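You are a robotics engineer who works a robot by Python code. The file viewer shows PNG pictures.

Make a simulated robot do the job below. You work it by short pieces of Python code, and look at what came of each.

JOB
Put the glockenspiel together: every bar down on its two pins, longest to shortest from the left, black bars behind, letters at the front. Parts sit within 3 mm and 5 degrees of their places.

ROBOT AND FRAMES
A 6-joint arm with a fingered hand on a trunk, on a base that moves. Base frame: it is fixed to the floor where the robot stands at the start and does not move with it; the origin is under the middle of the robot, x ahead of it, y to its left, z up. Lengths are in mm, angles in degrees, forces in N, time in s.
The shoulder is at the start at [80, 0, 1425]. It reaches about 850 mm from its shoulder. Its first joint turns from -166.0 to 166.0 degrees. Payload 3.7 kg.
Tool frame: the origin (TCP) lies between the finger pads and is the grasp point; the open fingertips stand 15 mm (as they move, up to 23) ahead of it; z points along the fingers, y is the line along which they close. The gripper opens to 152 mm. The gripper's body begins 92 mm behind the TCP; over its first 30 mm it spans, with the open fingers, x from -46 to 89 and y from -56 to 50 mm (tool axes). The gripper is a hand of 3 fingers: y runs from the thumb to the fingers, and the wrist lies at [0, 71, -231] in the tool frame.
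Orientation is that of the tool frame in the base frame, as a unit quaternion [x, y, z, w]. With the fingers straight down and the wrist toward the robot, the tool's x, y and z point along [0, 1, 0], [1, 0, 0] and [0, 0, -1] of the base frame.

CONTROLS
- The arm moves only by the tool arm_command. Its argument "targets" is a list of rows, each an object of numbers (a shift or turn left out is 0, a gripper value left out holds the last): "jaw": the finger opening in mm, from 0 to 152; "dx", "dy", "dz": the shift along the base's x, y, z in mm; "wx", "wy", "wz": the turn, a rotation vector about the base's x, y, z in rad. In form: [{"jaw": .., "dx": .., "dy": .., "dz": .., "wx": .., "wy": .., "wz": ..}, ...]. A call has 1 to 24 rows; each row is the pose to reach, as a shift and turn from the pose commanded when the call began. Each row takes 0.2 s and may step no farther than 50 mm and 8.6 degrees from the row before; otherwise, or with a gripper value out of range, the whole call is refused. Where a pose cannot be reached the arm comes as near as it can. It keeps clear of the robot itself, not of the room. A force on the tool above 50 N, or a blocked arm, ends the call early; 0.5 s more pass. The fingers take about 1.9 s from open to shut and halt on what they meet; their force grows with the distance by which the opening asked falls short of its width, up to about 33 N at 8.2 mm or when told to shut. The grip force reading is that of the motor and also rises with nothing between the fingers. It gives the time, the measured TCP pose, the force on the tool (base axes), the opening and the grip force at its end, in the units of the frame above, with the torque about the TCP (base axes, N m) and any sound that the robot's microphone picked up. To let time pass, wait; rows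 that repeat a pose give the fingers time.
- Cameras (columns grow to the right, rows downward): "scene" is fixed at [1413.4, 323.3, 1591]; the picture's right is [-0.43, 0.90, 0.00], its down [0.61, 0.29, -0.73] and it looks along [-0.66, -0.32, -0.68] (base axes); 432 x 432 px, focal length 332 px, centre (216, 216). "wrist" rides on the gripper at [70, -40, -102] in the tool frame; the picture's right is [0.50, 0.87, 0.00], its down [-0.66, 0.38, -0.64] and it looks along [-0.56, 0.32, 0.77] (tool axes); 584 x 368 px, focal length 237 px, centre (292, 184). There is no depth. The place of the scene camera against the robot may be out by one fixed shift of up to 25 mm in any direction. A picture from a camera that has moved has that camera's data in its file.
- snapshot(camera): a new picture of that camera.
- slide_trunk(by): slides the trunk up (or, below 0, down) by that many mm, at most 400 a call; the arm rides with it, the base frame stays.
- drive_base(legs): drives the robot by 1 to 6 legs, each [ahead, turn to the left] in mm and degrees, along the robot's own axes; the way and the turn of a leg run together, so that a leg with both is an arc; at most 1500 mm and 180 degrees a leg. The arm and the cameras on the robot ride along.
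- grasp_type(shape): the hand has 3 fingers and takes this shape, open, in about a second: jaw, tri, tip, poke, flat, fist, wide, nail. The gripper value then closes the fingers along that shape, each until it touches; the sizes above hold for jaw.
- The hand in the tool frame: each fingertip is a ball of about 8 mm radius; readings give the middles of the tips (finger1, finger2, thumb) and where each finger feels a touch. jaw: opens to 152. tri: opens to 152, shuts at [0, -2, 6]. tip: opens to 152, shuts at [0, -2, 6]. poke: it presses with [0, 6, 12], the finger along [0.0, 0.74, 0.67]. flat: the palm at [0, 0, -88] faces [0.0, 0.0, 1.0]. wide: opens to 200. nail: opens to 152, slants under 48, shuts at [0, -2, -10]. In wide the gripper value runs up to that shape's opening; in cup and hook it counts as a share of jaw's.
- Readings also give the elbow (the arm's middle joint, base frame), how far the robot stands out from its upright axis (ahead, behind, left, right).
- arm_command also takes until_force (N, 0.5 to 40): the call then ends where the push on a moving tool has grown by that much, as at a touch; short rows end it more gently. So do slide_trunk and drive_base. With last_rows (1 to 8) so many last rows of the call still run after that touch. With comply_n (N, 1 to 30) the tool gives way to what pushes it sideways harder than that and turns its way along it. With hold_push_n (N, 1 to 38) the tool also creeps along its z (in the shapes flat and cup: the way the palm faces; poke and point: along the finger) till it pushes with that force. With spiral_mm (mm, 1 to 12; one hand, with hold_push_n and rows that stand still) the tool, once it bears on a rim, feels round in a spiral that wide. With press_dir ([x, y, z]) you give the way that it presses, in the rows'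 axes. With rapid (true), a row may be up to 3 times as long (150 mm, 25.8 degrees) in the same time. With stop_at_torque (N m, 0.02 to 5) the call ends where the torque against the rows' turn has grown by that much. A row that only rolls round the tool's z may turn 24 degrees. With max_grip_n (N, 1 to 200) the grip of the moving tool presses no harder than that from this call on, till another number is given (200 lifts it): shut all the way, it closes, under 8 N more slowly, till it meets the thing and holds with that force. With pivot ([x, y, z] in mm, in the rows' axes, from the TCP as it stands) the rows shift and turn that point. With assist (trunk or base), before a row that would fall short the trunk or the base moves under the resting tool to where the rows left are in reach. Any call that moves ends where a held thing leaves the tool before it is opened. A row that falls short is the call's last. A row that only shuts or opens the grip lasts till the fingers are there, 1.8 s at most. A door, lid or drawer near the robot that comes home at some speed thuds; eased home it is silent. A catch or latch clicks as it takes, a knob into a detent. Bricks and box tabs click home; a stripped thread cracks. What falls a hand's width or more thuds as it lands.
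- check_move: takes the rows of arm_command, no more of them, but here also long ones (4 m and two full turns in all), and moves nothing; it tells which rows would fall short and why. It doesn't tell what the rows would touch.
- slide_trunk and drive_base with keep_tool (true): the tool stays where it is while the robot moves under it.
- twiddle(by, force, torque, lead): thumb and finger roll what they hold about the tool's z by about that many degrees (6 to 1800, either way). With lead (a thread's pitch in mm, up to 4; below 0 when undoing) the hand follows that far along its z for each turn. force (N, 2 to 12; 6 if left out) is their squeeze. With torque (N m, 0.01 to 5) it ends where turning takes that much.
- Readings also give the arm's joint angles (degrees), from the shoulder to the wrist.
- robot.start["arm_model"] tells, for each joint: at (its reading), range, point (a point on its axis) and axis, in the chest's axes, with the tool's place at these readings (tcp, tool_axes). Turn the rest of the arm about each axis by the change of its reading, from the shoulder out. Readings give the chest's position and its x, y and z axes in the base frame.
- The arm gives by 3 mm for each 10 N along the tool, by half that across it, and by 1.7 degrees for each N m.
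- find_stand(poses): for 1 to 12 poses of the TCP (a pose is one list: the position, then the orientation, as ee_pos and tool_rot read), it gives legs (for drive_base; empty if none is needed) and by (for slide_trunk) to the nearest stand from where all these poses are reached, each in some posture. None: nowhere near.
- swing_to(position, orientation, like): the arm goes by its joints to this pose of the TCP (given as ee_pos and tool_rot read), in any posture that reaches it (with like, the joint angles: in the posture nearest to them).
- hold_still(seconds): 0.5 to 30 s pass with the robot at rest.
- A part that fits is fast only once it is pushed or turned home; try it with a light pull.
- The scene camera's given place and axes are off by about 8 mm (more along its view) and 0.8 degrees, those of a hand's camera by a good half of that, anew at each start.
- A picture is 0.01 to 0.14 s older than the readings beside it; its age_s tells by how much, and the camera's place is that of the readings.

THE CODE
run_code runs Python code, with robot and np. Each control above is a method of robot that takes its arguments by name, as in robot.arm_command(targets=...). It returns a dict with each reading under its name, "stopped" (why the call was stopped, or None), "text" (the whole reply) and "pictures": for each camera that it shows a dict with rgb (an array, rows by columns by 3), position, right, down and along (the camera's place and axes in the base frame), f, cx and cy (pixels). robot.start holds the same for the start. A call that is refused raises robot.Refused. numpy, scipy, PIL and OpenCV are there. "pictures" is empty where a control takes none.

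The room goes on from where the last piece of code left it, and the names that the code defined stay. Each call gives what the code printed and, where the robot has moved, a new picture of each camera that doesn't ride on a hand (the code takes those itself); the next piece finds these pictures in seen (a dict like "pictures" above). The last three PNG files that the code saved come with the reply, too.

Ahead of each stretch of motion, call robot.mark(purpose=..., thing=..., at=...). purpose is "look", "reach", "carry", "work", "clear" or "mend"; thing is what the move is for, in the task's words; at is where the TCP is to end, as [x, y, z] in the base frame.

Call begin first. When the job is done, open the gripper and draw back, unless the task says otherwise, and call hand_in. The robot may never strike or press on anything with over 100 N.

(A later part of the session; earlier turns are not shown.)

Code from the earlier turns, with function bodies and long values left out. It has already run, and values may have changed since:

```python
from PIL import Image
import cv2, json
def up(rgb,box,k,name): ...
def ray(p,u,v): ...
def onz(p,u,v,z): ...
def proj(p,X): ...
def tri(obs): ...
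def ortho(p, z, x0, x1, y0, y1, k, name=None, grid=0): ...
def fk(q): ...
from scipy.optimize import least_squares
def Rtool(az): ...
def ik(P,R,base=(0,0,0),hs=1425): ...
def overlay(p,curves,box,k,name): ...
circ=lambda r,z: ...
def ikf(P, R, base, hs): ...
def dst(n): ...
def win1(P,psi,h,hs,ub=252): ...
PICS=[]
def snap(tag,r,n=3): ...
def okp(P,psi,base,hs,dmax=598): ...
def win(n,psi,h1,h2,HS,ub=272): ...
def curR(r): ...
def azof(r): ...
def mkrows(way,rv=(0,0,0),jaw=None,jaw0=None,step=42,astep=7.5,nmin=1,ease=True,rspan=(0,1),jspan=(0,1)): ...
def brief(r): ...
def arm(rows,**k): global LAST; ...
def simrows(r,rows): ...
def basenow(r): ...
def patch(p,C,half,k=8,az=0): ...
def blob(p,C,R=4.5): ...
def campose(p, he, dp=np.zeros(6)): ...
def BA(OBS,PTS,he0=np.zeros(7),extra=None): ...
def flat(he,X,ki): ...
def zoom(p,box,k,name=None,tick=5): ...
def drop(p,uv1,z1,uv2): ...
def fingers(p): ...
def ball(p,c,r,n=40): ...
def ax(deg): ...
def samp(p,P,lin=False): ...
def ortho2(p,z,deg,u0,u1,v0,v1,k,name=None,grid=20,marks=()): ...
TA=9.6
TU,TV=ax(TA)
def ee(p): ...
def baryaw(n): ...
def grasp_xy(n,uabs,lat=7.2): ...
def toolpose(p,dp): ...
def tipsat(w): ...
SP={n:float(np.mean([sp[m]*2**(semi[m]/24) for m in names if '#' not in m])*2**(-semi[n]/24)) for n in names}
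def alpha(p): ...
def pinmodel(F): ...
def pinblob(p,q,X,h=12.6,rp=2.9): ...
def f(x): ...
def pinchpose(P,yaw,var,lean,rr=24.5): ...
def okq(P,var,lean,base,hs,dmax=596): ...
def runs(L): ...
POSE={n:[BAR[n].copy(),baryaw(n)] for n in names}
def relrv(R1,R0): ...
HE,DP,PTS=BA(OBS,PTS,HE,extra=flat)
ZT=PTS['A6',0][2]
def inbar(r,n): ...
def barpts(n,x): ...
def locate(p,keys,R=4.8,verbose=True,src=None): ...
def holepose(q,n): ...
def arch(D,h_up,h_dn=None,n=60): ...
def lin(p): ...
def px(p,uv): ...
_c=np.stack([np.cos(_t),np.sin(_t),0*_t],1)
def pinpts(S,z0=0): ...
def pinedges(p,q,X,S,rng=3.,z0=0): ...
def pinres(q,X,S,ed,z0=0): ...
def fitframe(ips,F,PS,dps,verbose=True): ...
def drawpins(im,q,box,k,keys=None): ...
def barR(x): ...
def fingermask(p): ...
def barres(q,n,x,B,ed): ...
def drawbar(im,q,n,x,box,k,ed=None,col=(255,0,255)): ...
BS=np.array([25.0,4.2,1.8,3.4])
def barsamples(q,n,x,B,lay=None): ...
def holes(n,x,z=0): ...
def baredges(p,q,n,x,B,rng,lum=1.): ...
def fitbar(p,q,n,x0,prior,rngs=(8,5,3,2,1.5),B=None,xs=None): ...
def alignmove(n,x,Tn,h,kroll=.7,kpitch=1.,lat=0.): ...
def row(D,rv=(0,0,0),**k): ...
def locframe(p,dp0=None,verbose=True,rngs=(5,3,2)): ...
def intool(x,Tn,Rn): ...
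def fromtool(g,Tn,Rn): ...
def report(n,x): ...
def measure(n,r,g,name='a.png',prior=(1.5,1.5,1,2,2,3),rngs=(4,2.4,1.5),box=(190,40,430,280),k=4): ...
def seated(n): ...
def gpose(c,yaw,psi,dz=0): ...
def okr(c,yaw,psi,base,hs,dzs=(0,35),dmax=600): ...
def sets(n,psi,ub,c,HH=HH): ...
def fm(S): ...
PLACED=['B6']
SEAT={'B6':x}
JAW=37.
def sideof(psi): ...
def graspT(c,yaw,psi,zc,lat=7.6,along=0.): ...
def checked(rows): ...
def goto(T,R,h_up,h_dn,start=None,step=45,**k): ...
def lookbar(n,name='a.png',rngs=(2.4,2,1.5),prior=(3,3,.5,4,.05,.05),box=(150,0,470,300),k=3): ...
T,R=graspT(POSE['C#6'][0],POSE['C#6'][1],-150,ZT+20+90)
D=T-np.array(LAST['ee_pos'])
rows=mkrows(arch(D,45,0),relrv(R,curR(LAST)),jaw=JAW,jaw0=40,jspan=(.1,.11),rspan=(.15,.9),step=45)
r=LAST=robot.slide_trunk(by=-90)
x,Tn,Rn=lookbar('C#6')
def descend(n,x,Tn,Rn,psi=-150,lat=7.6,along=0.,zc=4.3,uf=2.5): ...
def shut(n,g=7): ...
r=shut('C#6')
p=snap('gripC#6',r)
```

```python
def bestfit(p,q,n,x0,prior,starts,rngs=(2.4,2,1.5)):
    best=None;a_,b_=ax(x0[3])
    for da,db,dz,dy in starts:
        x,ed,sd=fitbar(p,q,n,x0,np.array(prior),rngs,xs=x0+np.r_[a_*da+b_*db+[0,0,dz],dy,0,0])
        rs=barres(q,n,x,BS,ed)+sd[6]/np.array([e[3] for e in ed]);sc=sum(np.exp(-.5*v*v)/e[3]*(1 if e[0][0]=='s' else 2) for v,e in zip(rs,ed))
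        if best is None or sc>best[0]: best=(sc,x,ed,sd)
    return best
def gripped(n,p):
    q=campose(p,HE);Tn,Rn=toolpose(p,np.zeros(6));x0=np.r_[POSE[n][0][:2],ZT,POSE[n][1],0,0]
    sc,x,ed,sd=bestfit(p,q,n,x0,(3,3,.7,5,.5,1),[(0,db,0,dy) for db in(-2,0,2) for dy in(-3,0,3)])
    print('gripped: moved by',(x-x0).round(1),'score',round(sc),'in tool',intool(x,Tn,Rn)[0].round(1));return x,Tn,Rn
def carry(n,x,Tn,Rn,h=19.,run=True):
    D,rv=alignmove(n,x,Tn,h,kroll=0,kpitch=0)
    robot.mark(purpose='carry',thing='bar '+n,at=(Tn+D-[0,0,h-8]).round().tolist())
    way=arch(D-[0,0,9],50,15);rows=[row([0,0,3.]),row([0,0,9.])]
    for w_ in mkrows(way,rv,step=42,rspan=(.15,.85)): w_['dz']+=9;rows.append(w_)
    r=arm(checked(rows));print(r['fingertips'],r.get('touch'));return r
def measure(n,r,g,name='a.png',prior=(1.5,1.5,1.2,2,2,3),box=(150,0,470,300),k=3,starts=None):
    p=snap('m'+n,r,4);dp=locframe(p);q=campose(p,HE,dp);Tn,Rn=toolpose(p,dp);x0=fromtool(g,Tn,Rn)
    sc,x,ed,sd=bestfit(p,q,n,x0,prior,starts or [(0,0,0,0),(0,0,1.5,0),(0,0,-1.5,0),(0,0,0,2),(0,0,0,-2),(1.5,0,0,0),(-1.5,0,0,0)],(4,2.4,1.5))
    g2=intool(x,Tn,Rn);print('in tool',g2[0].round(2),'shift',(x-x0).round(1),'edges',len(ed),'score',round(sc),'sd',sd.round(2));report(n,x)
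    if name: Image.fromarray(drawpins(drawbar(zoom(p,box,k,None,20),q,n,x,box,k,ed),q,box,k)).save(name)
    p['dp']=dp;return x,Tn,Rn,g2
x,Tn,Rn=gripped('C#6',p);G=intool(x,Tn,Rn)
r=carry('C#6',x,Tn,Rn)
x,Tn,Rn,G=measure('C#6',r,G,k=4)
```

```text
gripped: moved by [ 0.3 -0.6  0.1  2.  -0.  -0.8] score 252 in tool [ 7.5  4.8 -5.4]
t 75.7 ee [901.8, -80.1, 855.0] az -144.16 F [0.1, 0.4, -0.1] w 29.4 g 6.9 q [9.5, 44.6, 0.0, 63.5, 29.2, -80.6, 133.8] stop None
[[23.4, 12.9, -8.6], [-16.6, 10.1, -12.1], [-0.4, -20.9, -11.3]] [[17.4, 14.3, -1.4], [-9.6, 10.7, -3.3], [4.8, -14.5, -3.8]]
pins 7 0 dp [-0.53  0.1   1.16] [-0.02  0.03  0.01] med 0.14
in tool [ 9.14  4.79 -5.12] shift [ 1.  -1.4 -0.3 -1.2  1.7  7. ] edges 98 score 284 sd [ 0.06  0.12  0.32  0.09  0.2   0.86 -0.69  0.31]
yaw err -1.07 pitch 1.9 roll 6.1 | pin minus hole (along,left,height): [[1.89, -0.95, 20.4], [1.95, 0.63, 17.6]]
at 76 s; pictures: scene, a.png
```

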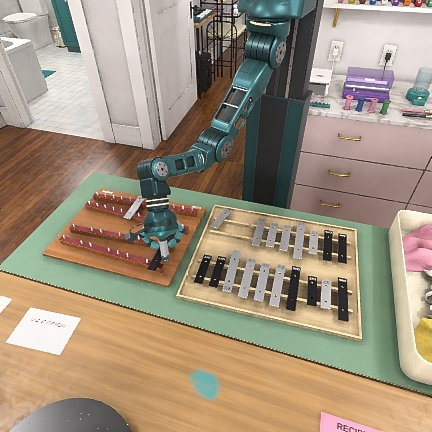

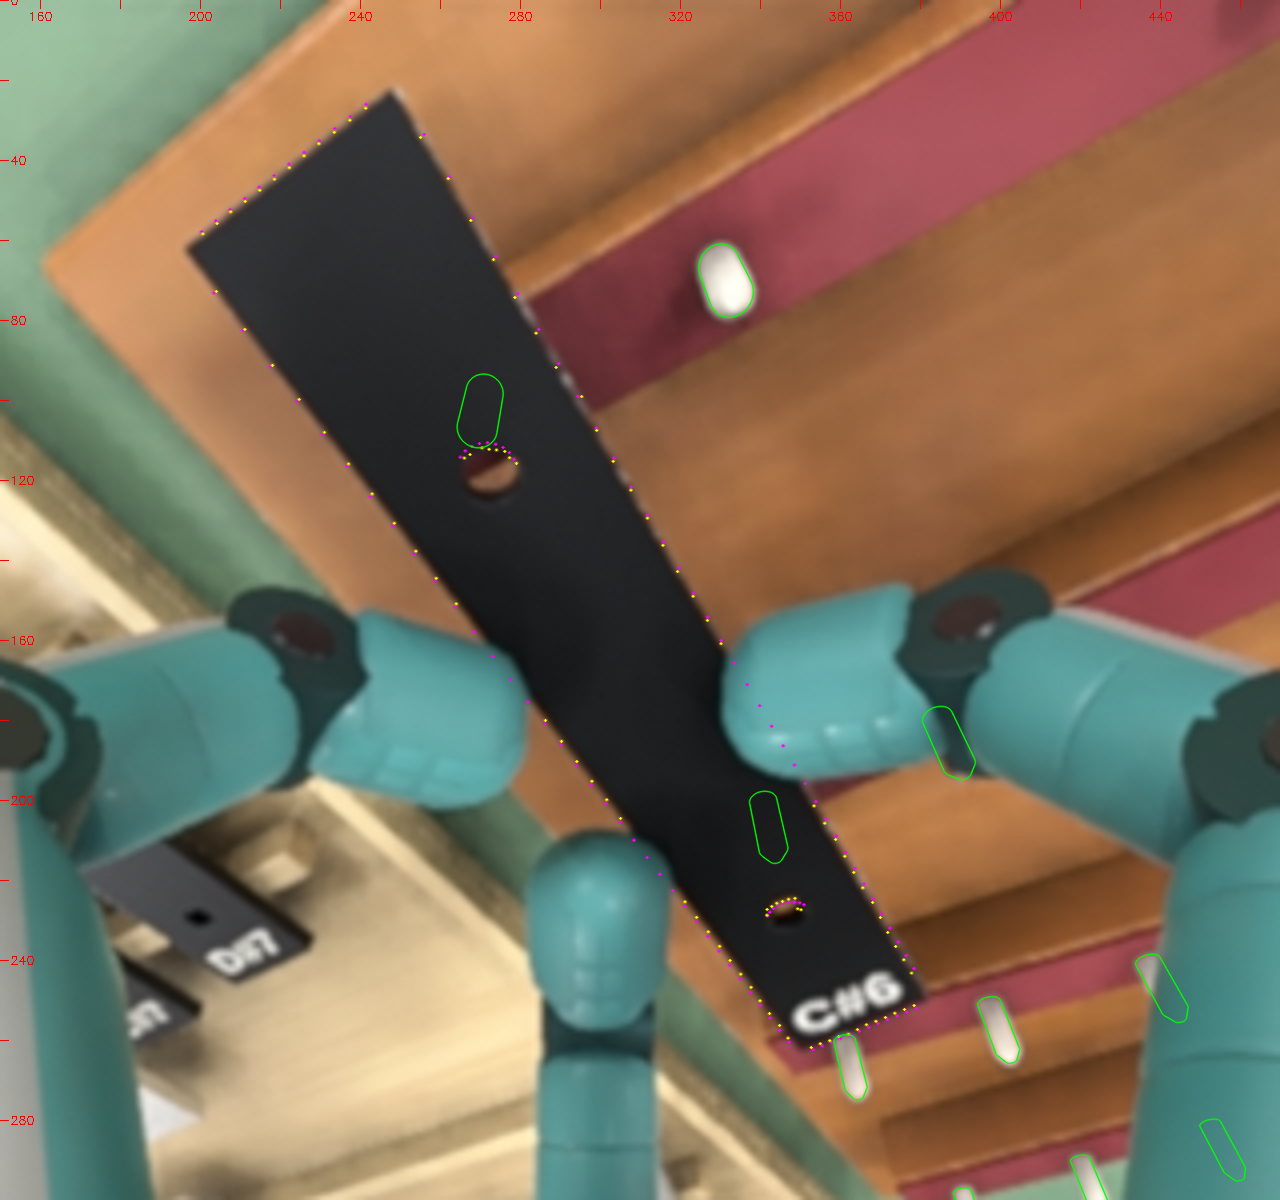

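```python
def groups(q,n,x,ed,B=None):
    rs=-barres(q,n,x,BS if B is None else B,ed)*np.array([e[3] for e in ed]);o={}
    for e,v in zip(ed,rs): o.setdefault(e[0][0]+('+' if e[0][1]>0 else '-'),[]).append(v)
    return {k:round(float(np.median(v)),2) for k,v in o.items()}
tags={p['tag']+str(i):i for i,p in enumerate(PICS)};print(list(tags)[-7:])
for i,n in [(-3,'C#6'),(-2,'C#6'),(5,'C#6'),(20,'B6'),(21,'B6'),(19,'B6'),(7,'B6')]:
    p=PICS[i];q=campose(p,HE,DP.get(i,np.zeros(6)))
    x0=np.r_[POSE[n][0][:2],ZT,POSE[n][1],0,0] if (i>13 or i<0) else np.r_[((PTS[n,0]+PTS[n,1])/2)[:2],ZT,baryaw(n),0,0]
    sc,x_,ed,sd=bestfit(p,q,n,x0,(3,3,.4,5,.05,.05),[(0,db,0,dy) for db in(-2,0,2) for dy in(-3,0,3)]);print(i,n,groups(q,n,x_,ed),(x_[2]-ZT).round(2))
p=PICS[-1];q=campose(p,HE,p['dp']);ed=baredges(p,q,'C#6',x,BS,2.2);print(groups(q,'C#6',x,ed))
a1=zoom(p,(250,95,300,135),12,None,10);a2=zoom(p,(325,210,375,250),12,None,10)
for im,bx in((a1,(250,95)),(a2,(325,210))):
    for z in(0,-4.2):
        for h in holes('C#6',x,z):
            cv2.polylines(im,[(((proj(q,h+(_c*3.4)@barR(x).T)-bx)*12-.5)*16).astype(np.int32)],True,(0,255,0) if z==0 else (0,160,255),1,cv2.LINE_AA,4)
Image.fromarray((255*(np.hstack([a1,a2])/255)**.6).astype(np.uint8)).save('a.png')
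```

```text
['hovB624', 'mB625', 'mB626', 'relB627', 'preC#628', 'gripC#629', 'mC#630']
-3 C#6 {'s+': -0.42, 'e+': -0.32, 'h+': 0.72, 's-': -0.59, 'e-': -0.21, 'h-': -0.38} -0.09
-2 C#6 {'s+': -0.28, 'e+': -0.24, 'h+': 0.76, 's-': -0.29, 'e-': -0.3, 'h-': 1.26} 0.05
5 C#6 {'s+': -0.63, 'e+': -0.39, 'h+': 0.48, 's-': -0.62, 'e-': -0.56, 'h-': -0.21} 1.07
20 B6 {'s+': 0.22, 'e+': 0.66, 'h+': 0.74, 's-': 0.43, 'e-': 0.48, 'h-': 0.63} 0.2
21 B6 {'s+': 0.25, 'e+': 0.68, 'h+': 0.84, 's-': 0.45, 'e-': 0.45, 'h-': 0.72} 0.18
19 B6 {'s+': 0.41, 'e+': 0.38, 'h+': 0.49, 's-': 0.44, 'e-': 0.38, 'h-': 0.49} -0.28
7 B6 {'s+': 0.31, 'e+': 0.61, 'h+': 0.68, 's-': 0.37, 'e-': 0.36, 'h-': 0.81} -0.08
{'s+': -0.74, 'e+': -0.71, 'h+': 1.25, 's-': -0.74, 'e-': -0.59, 'h-': -0.56}
at 76 s; pictures: a.png
```

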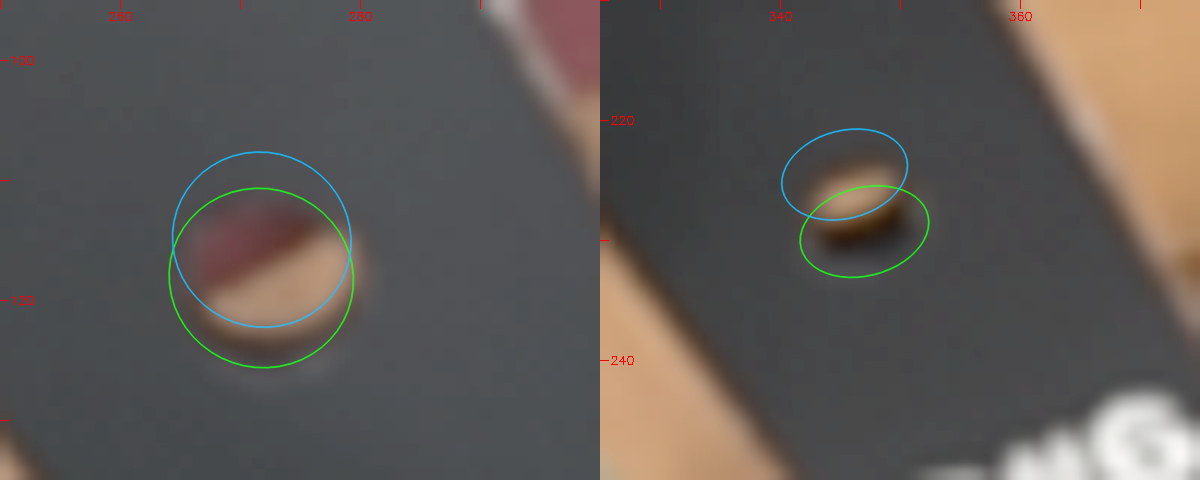

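```python
BS=np.array([25.0,4.2,1.806,3.2])
x,ed,sd=fitbar(p,q,'C#6',x,np.array([1.5,1.5,1.2,2,2,3]),(2.4,1.5));report('C#6',x);G=intool(x,Tn,Rn)
def insert(n,x,Tn,h=8.3,uf=2.5,kroll=.7):
    D1,rv=alignmove(n,x,Tn,15.8,kroll);D2,_=alignmove(n,x,Tn,h,kroll)
    k=max(1,int(np.ceil(np.linalg.norm(D1)/4.5)));fs=np.arange(1,k+1)/k
    rows=[row(D1*[f_,f_,f_**1.5],rv*f_) for f_ in fs]+[row(D1+(D2-D1)*f_,rv) for f_ in(.22,.5,.78,1)]
    print('insert',D2.round(1),np.degrees(rv).round(1));r=arm(checked(rows),until_force=uf);print(r.get('touch'));return r
r=insert('C#6',x,Tn)
x,Tn,Rn,G=measure('C#6',r,G,k=4)
```

```text
yaw err -1.09 pitch 1.8 roll 6.2 | pin minus hole (along,left,height): [[2.17, -1.06, 20.0], [2.23, 0.55, 17.3]]
insert [  2.1  -0.  -11.1] [-4.1 -2.3  1.2]
t 77.4 ee [904.6, -79.5, 845.5] az -142.95 F [-0.8, -0.9, -0.6] w 29.3 g 7.1 q [8.0, 42.3, 0.0, 65.7, 26.2, -78.0, 131.4] stop stopped in row 5: the force on the tool changed by as much as was asked; the commanded pose now lies on the row's line, as far along as the tool got
[[16.9, 14.5, -0.6], [-9.9, 10.6, -3.8], [5.2, -14.1, -5.1]]
pins 8 0 dp [-0.12  0.79  0.14] [-0.1  -0.09  0.02] med 0.14
in tool [ 8.93  5.18 -5.42] shift [-0.2 -0.1  0.6 -0.  -0.2 -0.5] edges 96 score 279 sd [ 0.05  0.1   0.3   0.07  0.2   1.   -0.71  0.21]
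yaw err 0.08 pitch -0.3 roll 1.2 | pin minus hole (along,left,height): [[-0.93, 0.5, 8.3], [-0.93, 0.39, 8.7]]
at 77 s; pictures: scene, a.png
```

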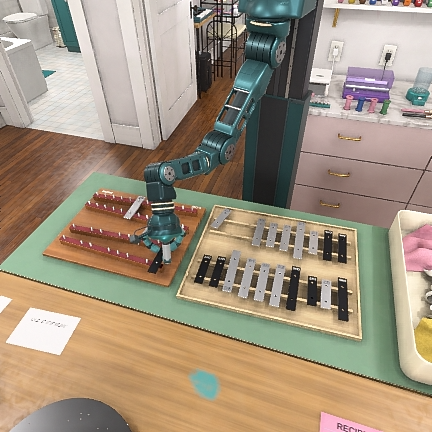

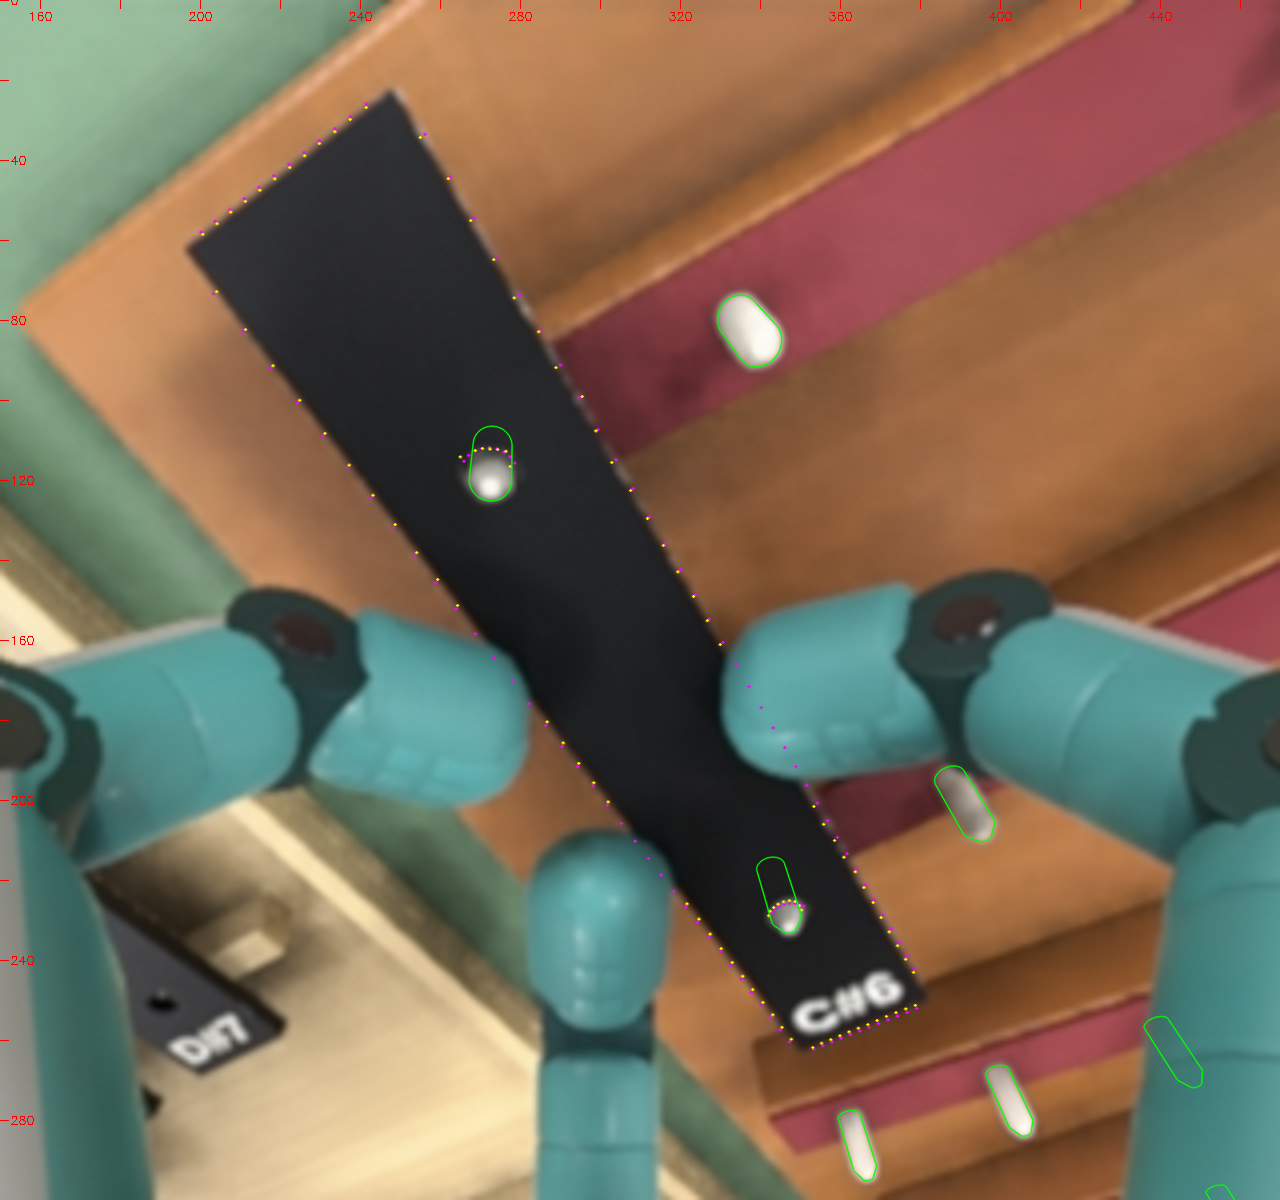

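```python
def release(n,name='a.png',box=(150,0,470,300),k=3):
    robot.mark(purpose='clear',thing='bar '+n,at=(np.array(LAST['ee_pos'])+[0,0,25]).round().tolist())
    r=arm([dict(jaw=JAW)]);print(r['fingertips'],r.get('touch'))
    p=snap('rel'+n,r);dp=locframe(p);p['dp']=dp;q=campose(p,HE,dp)
    sc,x,ed,sd=bestfit(p,q,n,seated(n),(1,1,3,1.5,3,5),[(0,0,0,0),(0,0,2,0),(0,0,4,0)],(3,2,1.5));print('SEATED?',n,'score',round(sc),end=' ');report(n,x)
    if name: Image.fromarray(drawbar(zoom(p,box,k,None,20),q,n,seated(n),box,k)).save(name)
    SEAT[n]=x;PLACED.append(n);return x
release('C#6');
C=[campose(PICS[i],HE,DP.get(i,np.zeros(6))) for i in range(len(PICS))]
print('rim corner',tri([(C[5],448.7,165),(C[4],383.5,89.3),(C[2],183,169.7)]))
ortho2(C[5],821,TA,600,760,-170,-50,7,'b.png',10);
```

```text
t 78.3 ee [905.7, -79.5, 844.8] az -142.95 F [0.9, 1.2, 0.3] w 35.2 g 0.1 q [7.9, 42.5, 0.0, 65.3, 26.2, -77.8, 131.3] stop None
[[22.3, 13.4, -10.0], [-23.4, 13.5, -10.1], [0.3, -27.1, -10.3]] None
pins 10 0 dp [-0.74  1.03  0.82] [-0.11 -0.   -0.05] med 0.16
SEATED? C#6 score 278 yaw err 0.39 pitch 0.1 roll -2.4 | pin minus hole (along,left,height): [[-0.94, 0.71, 0.8], [-0.94, 0.14, 0.7]]
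rim corner (array([614.72655735, -56.90493959, 813.89684821]), [0.4, 0.7, 0.6])
at 78 s; pictures: scene, a.png, b.png
```

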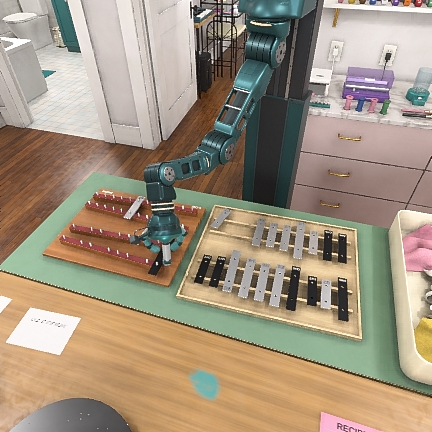

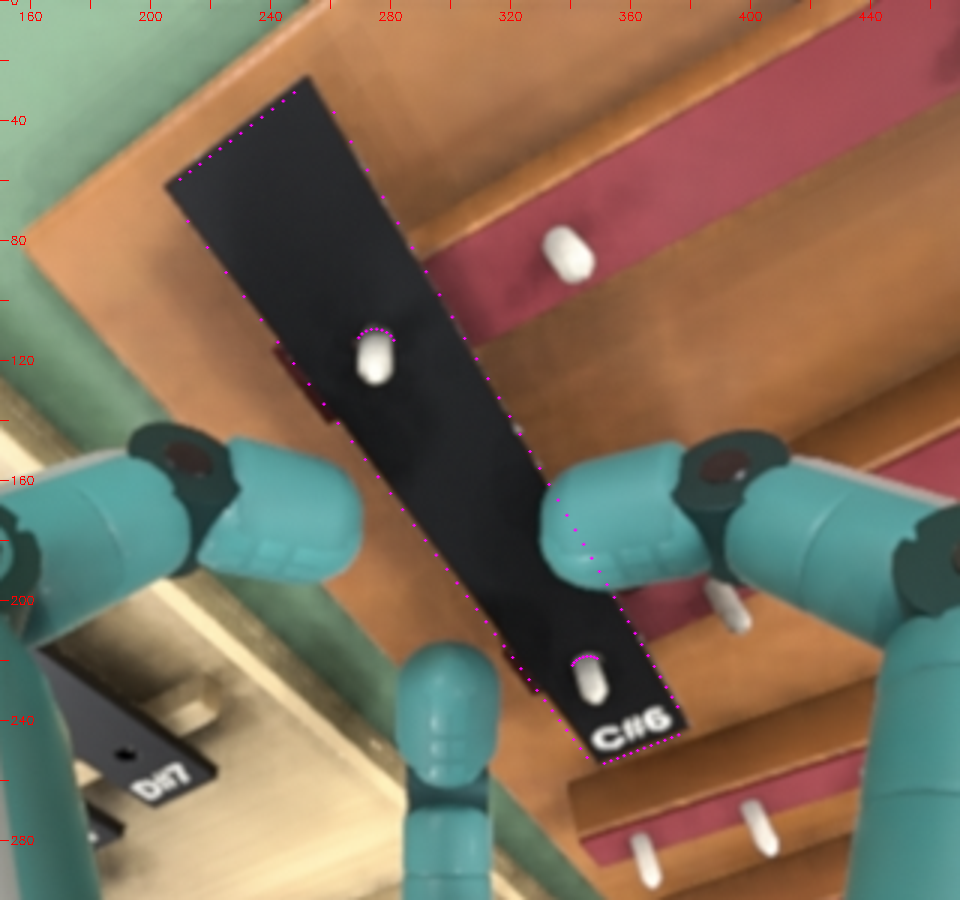

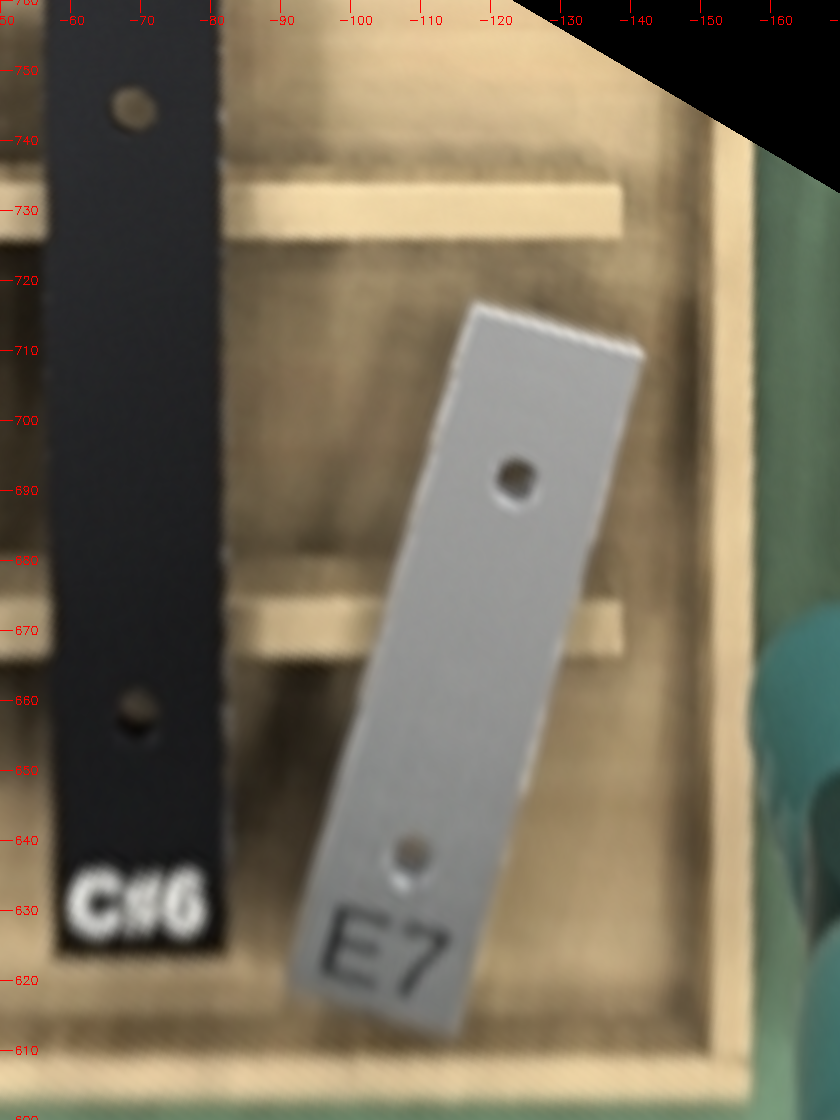

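```python
def reach(n,psi=-150,lat=7.6,along=0.,h_up=32,zc=21,**k):
    T,R=graspT(POSE[n][0],POSE[n][1],psi,ZT+zc,lat,along)
    robot.mark(purpose='reach',thing='bar '+n,at=(T-[0,0,zc-4]).round().tolist())
    r=goto(T,R,h_up,10,max_grip_n=200);return lookbar(n,**k)
x,Tn,Rn=reach('E7',along=-4,prior=(3,3,1,4,3,2))
```

```text
t 80.3 ee [674.1, 2.0, 835.8] az -155.76 F [-0.1, 0.5, 0.3] w 35.5 g 0.0 q [1.2, 3.9, 0.0, 128.0, 18.3, -95.2, 159.0] stop None
E7 seen minus map [-0.07 -0.86 -0.05 -0.04  0.2  -0.17] edges 100 score 294 med 0.32
at 80 s; pictures: scene, a.png
```

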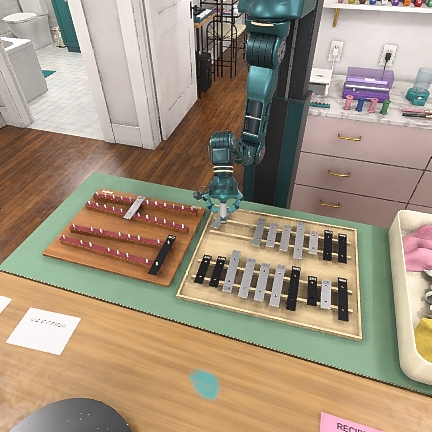

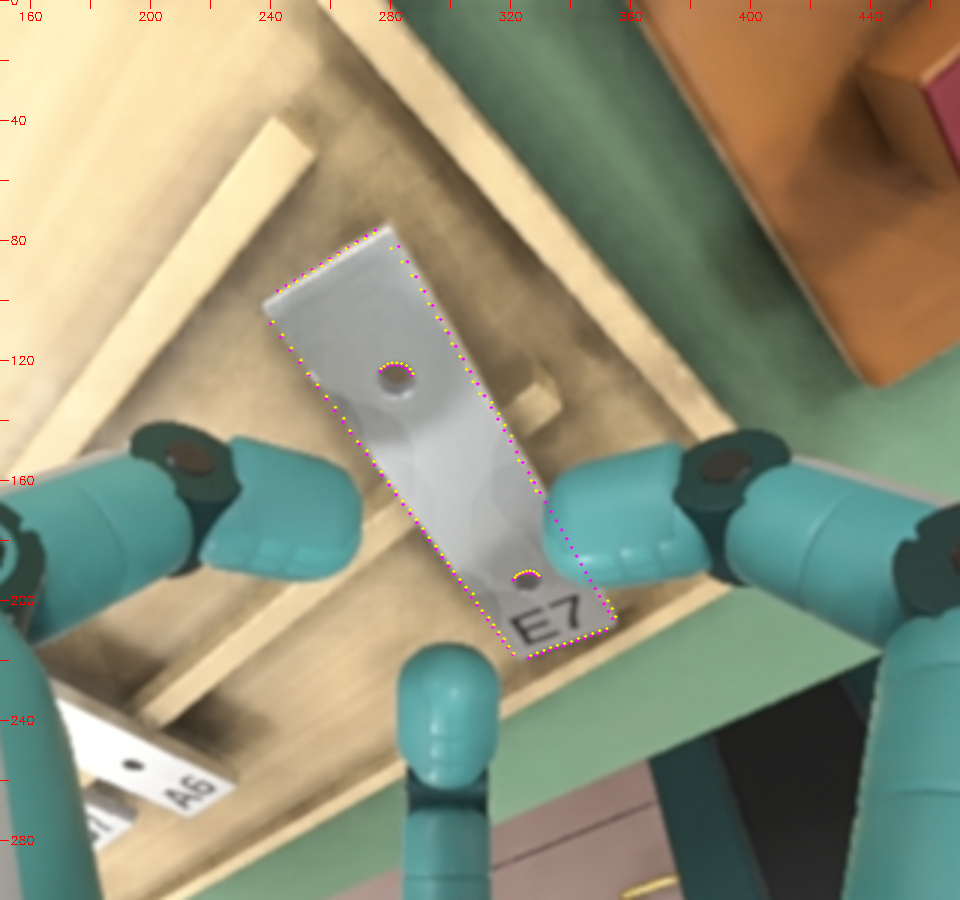

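```python
r=descend('E7',x,Tn,Rn,lat=7.4,along=-3.5,uf=3)
r=shut('E7')
p=snap('gripE7',r);x,Tn,Rn=gripped('E7',p);G=intool(x,Tn,Rn)
box=(150,0,470,300);Image.fromarray(drawbar(zoom(p,box,3,None,20),campose(p,HE),'E7',x,box,3)).save('a.png')
```

```text
t 81.5 ee [672.4, 4.5, 817.0] az -155.66 F [-0.2, -0.4, 0.3] w 35.5 g 0.1 q [0.5, 1.9, 0.0, 125.7, 17.5, -90.9, 157.9] stop None
descend [ -0.4   1.2 -17.6] [-0.3  0.   0. ]
tips [[-5.5, -17.9, 2.8], [-29.1, 21.8, 2.0], [18.6, 21.7, 1.6]] touch []
t 82.4 ee [673.2, 4.9, 818.4] az -155.76 F [0.0, 0.8, 0.5] w 30.3 g 7.3 q [0.5, 1.9, 0.0, 125.8, 17.4, -90.9, 157.9] stop None
tips [[-4.8, -17.4, 4.2], [-22.1, 19.0, 2.9], [17.3, 20.2, 4.1]] touch [[-5.2, -11.9, -3.0], [-19.5, 12.5, -5.0], [17.2, 14.2, 0.2]]
gripped: moved by [ 0.4 -0.9  0.5  3.  -5.   0.5] score 184 in tool [10.6 -0.1 -6.1]
at 82 s; pictures: scene, a.png
```

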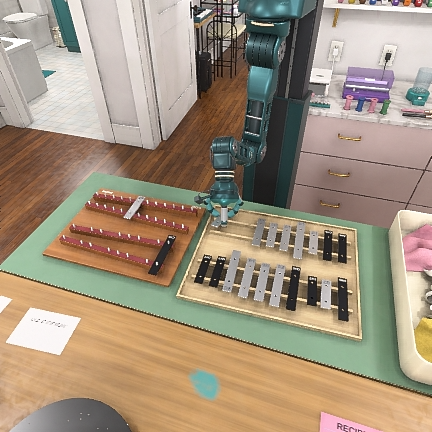

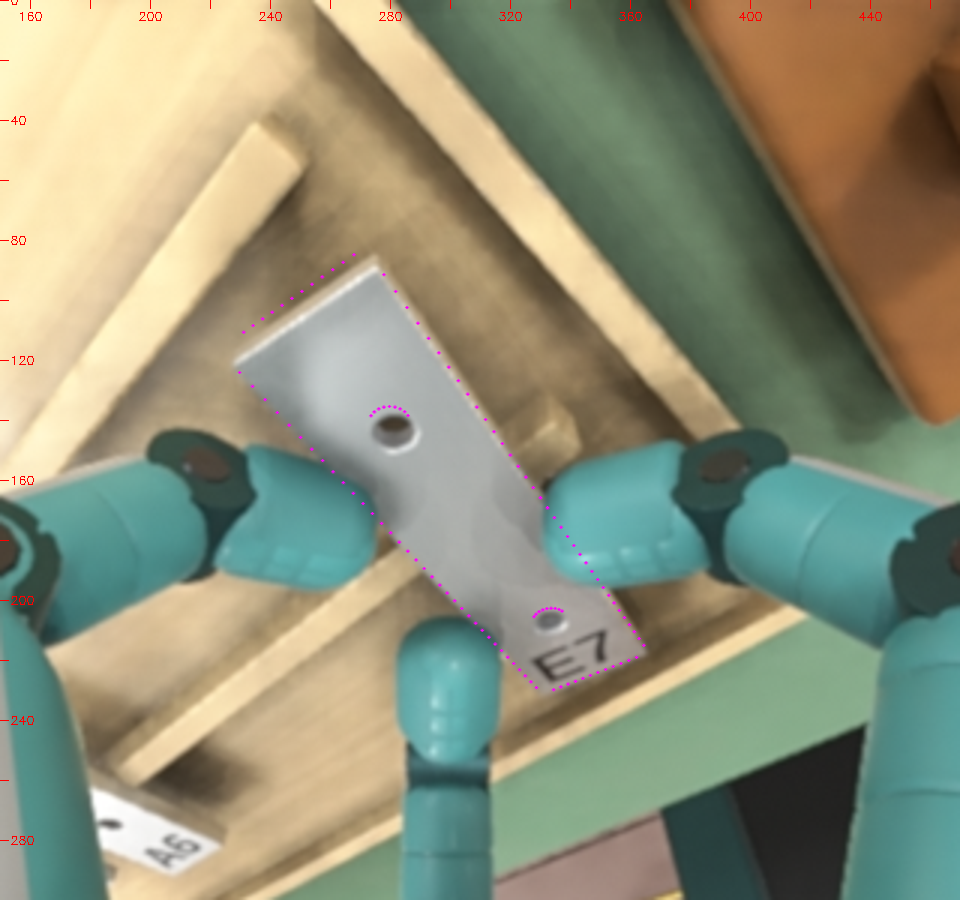

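```python
robot.mark(purpose='carry',thing='bar E7',at=[779,-375,845])
r=arm([row([0,0,3.]),row([0,0,9.]),row([0,0,16.])]);print(r['fingertips'],r.get('touch'))
p=snap('liftE7',r);q=campose(p,HE);Tn,Rn=toolpose(p,np.zeros(6));x0=fromtool(G,Tn,Rn)
sc,x,ed,sd=bestfit(p,q,'E7',x0,(2,2,2,3,4,5),[(da,0,dz,0) for da in(-2,0,2) for dz in(-2,0,2)],(4,2.4,1.5));G=intool(x,Tn,Rn);print(x.round(1),G[0].round(1),round(sc),sd.round(2))
Image.fromarray(drawbar(zoom(p,box,4,None,20),q,'E7',x,box,4,ed)).save('a.png')
```

```text
t 83.5 ee [673.3, 6.9, 833.3] az -155.76 F [0.6, -0.5, 0.0] w 28.9 g 4.8 q [0.3, 3.4, 0.0, 127.8, 17.4, -94.2, 159.1] stop None
[[23.0, 12.3, -8.9], [-16.4, 8.8, -11.4], [0.1, -21.4, -12.2]] [[17.4, 14.9, -1.1], [-9.3, 11.1, -2.3], [4.9, -15.2, -4.1]]
[677.1  -4.1 836.6  -3.7   2.4   6.4] [10.8  1.6 -3.1] 220 [0.15 0.15 0.44 0.14 0.36 0.99 0.42 0.4 ]
at 84 s; pictures: scene, a.png
```

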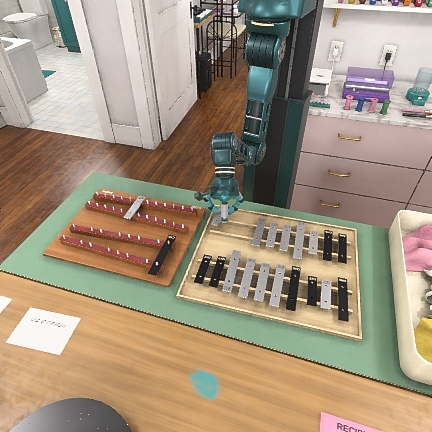

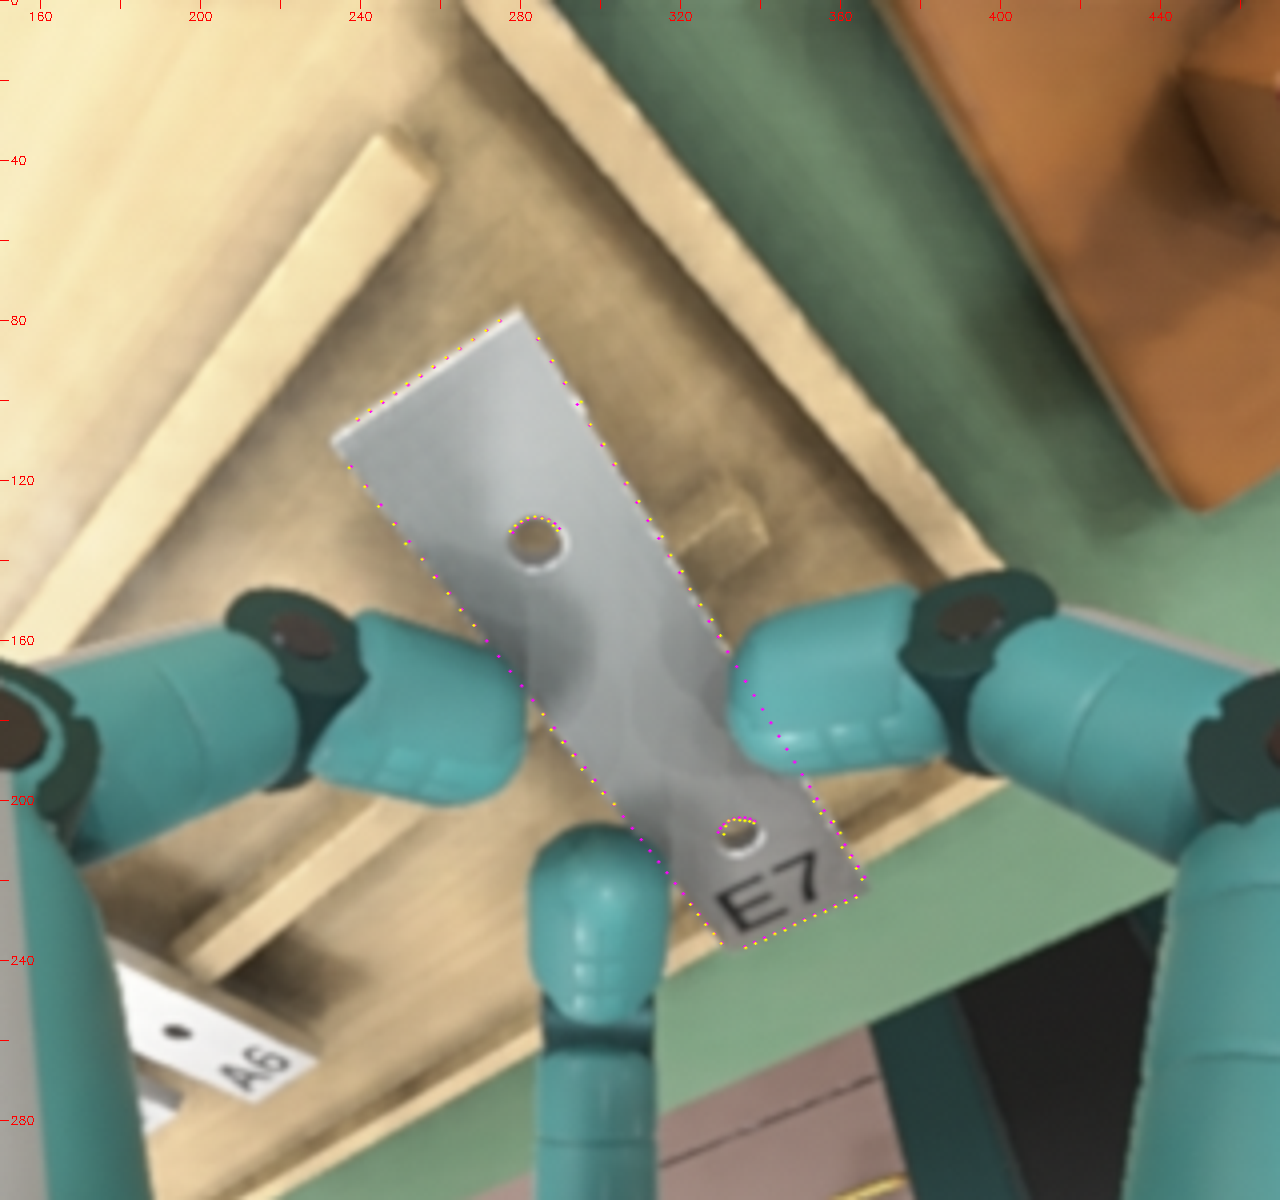

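```python
def carry(n,x,Tn,Rn,h=19.,lift=True,h_up=50):
    D,rv=alignmove(n,x,Tn,h,kroll=.7,kpitch=0)
    robot.mark(purpose='carry',thing='bar '+n,at=(Tn+D-[0,0,h-8]).round().tolist())
    l=9. if lift else 0.;way=arch(D-[0,0,l],h_up,15);rows=[row([0,0,3.]),row([0,0,9.])] if lift else []
    for w_ in mkrows(way,rv,step=42,rspan=(.15,.85)): w_['dz']+=l;rows.append(w_)
    r=arm(checked(rows));print(r['fingertips'],r.get('touch'));return r
x0=fromtool((G[0]+[1.3,-.7,-2.2],G[1]),Tn,Rn)
x,ed,sd=fitbar(p,q,'E7',x0,np.array([2,2,.3,3,3,3]),(2.4,1.5));G=intool(x,Tn,Rn);print(x.round(1),G[0].round(1),groups(q,'E7',x,ed))
r=carry('E7',x,Tn,Rn,lift=False,h_up=44)
x,Tn,Rn,G=measure('E7',r,G,k=4)
```

```text
[677.8  -4.7 838.7  -4.2   1.3   6.5] [11.6  1.2 -5.2] {'s+': -0.34, 'e+': -0.37, 'h+': -0.72, 's-': -0.14, 'e-': -0.3, 'h-': -0.15}
t 84.4 ee [673.0, 1.2, 853.8] az -155.76 F [0.4, 0.2, -0.6] w 27.7 g 6.3 q [1.3, 5.8, 0.0, 130.1, 18.1, -98.8, 159.8] stop stopped in row 3: the held thing left the tool; the commanded pose is now the measured one
[[21.1, 13.2, -9.4], [-16.8, 9.8, -10.0], [0.2, -19.9, -12.2]] [[15.1, 13.4, -1.1], [-10.3, 11.0, -2.7], None]
pins 1 0 dp [ 0.69  0.75 -0.33] [ 0.02 -0.02  0.  ] med 0.19
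in tool [ 9.1   3.39 -1.68] shift [ -3.1   1.4  -3.5   0.8   4.1 -17. ] edges 84 score 139 sd [0.34 0.25 0.67 0.28 0.58 1.11 0.47 0.9 ]
yaw err -11.46 pitch 5.5 roll -10.6 | pin minus hole (along,left,height): [[50.82, -390.2, 15.1], [52.17, -379.32, 9.8]]
at 85 s; pictures: scene, a.png
```

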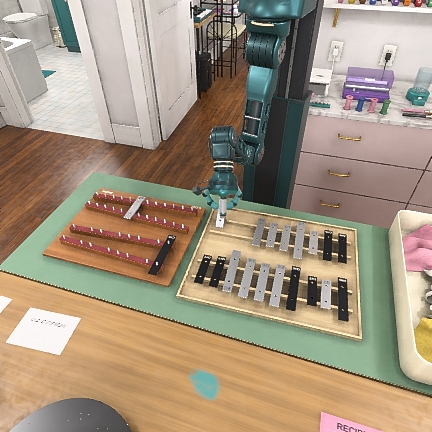

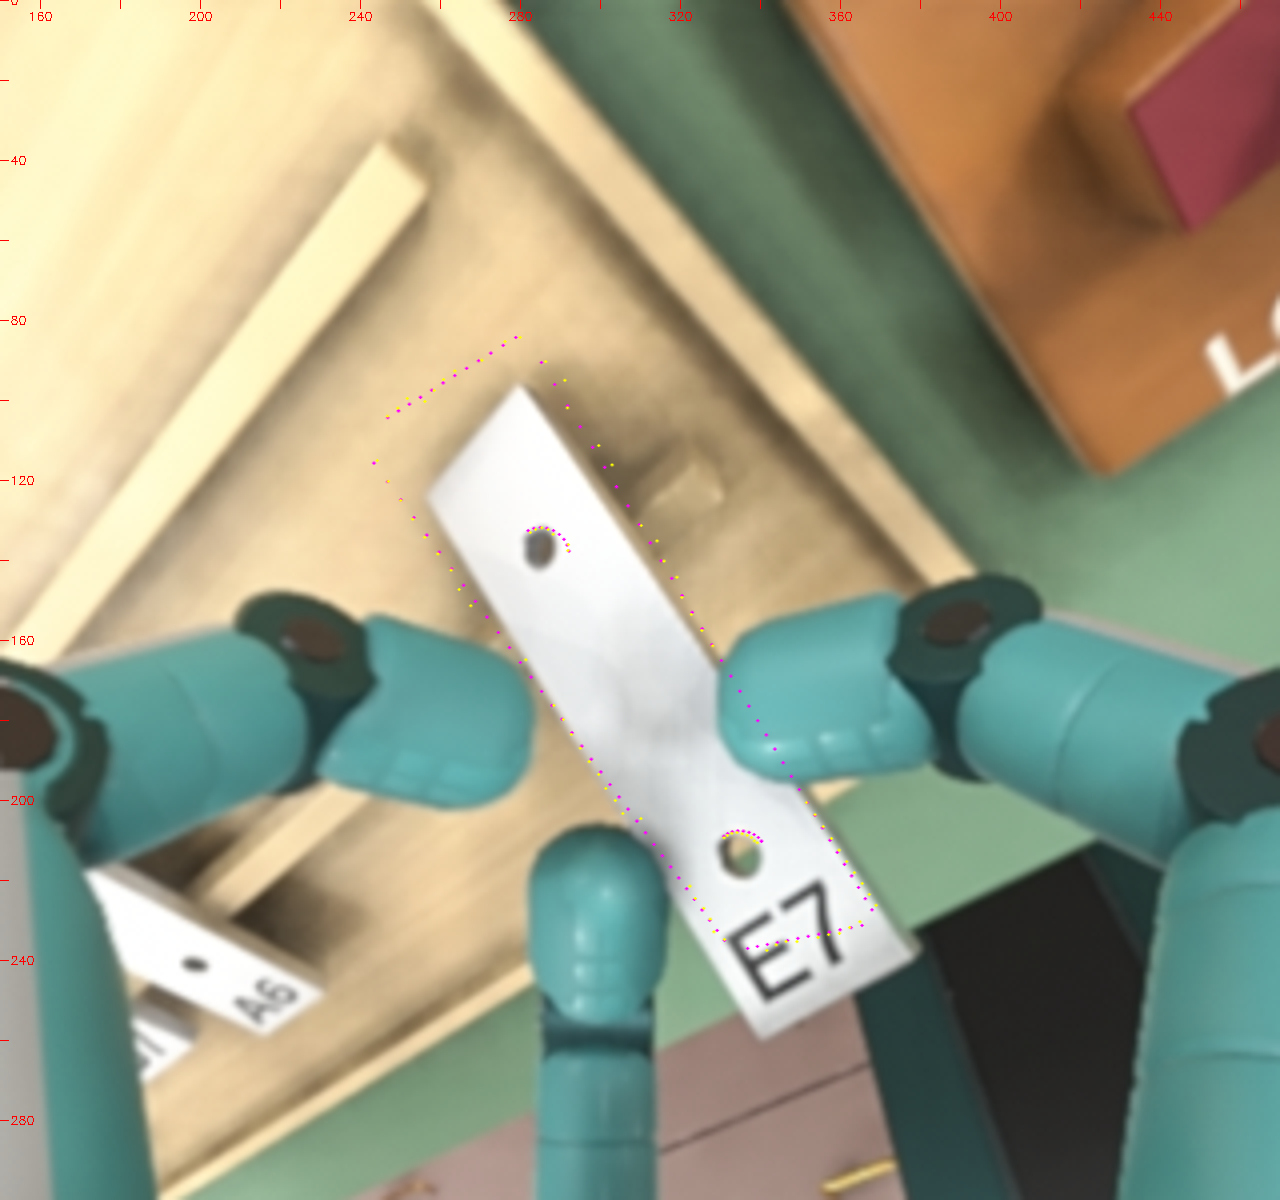

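```python
def manualfit(p,n,ob,x0,dp=np.zeros(6)):
    q=campose(p,HE,dp);L=SP[n]*BS[2]/2;S=SP[n]/2;W=BS[0]/2+.2
    M={'h0':(-S,0,0),'h1':(S,0,0),'fl':(L,W,0),'fr':(L,-W,0),'nl':(-L,W,0),'nr':(-L,-W,0)}
    s=least_squares(lambda x:np.concatenate([proj(q,x[:3]+barR(x)@M[k])-v for k,v in ob.items()]),x0);x=s.x
    print(x.round(1),np.abs(s.fun).max().round(2))
    for k,v in M.items():
        X=x[:3]+barR(x)@(np.array(v)+[0,0,-4.2]);print(k,'bottom u,v,z',round(X@TU,1),round(X@TV,1),round(X[2],1))
    return x
p=PICS[-1]
x=manualfit(p,'E7',{'fl':(256.3,123.8),'fr':(280,95.3),'nl':(340,260.3),'nr':(380.3,237),'h1':(285,137),'h0':(335,213.5)},np.r_[677,-4,850,-4,25,-10])
print(r['text'])
up(seen['scene']['rgb'] if False else robot.snapshot(camera='scene')['pictures']['scene']['rgb'],(185,170,275,250),10,'a.png')
```

```text
[673.9  -5.8 847.8  14.   47.9   1.8] 0.63
h0 bottom u,v,z 642.0 -119.6 865.4
h1 bottom u,v,z 678.8 -116.8 824.6
fl bottom u,v,z 693.0 -102.9 808.4
fr bottom u,v,z 694.3 -128.3 807.9
nl bottom u,v,z 626.4 -108.1 882.1
nr bottom u,v,z 627.8 -133.4 881.6
clock: 84.4
ee_pos: [673.0, 1.2, 853.8]
tool_rot: [0.84, -0.543, 0.003, 0.001]
ft_force: [0.4, 0.2, -0.6]
wrist_torque: [0.0, 0.0, -0.03]
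gripper_width: 27.7
grip_force: 6.3
shape: nail
fingertips: [[21.1, 13.2, -9.4], [-16.8, 9.8, -10.0], [0.2, -19.9, -12.2]]
touch: [[15.1, 13.4, -1.1], [-10.3, 11.0, -2.7], -]
joint angles: [1.3, 5.8, 0.0, 130.1, 18.1, -98.8, 159.8]
elbow: [402.6, -8.4, 922.4]
joints allow a turn about the tool's z of: [10.0, -40.0]
trunk travel left (down, up): [-617.0, 223.0]
robot x, y, heading: [252.2, -0.2, -3.1]
stands out: [514.0, 268.0, 304.0, 304.0]
chest position: [251.5, 1.3, 1256.7]
chest axes: [[0.9983, -0.0581, 0.0009], [0.0581, 0.9983, -0.0011], [-0.0008, 0.0012, 1.0]]
stops so far: 1
stopped in row 3: the held thing left the tool; the commanded pose is now the measured one
at 87 s; pictures: a.png
```

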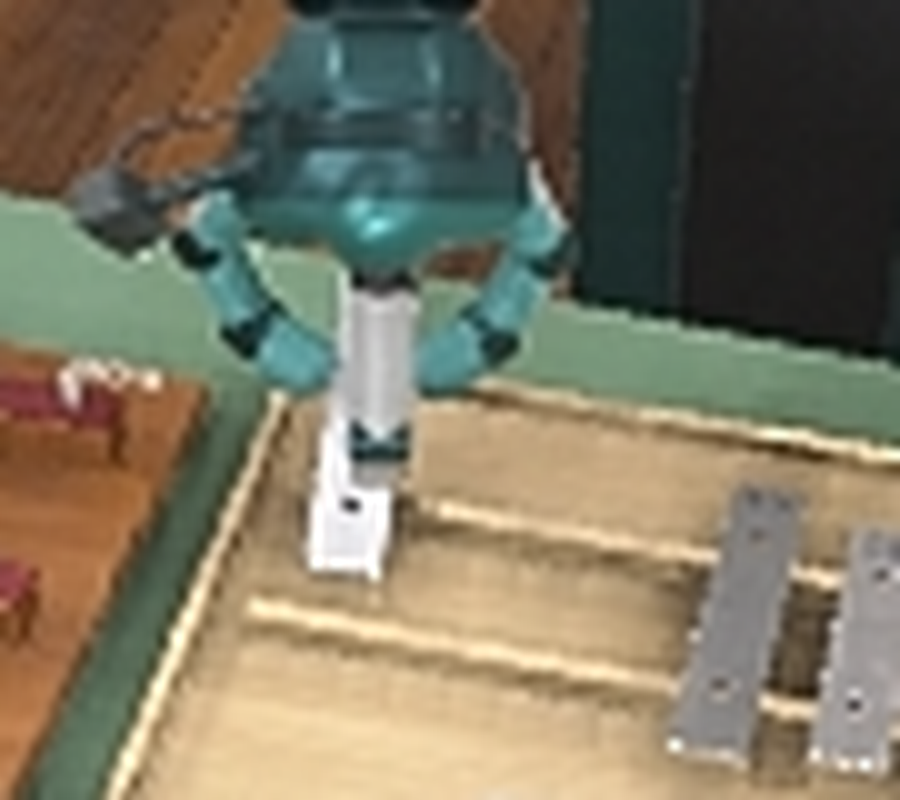

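```python
p=snap('hangE7',r);z1=zoom(p,(220,70,420,280),3,None,20)
d=np.abs(p['rgb'].astype(int)-PICS[-2]['rgb']).max(2);print('changed px',(d>40).sum())
if (d>40).sum()<400:
    robot.mark(purpose='mend',thing='bar E7',at=[679,5,821])
    way=[(1.5,-4),(3,-9),(4.5,-14),(5.5,-19),(6,-24),(6.5,-28),(6.5,-31),(6.5,-33)]
    r=arm([row(TU*a+TV*a*.5+[0,0,b]) for a,b in way],until_force=3);print(r['fingertips'],r.get('touch'))
    p=snap('downE7',r);z1=np.hstack([z1,zoom(p,(220,70,420,280),3,None,20)])
Image.fromarray(z1).save('a.png')
```

```text
changed px 872
at 89 s; pictures: a.png
```

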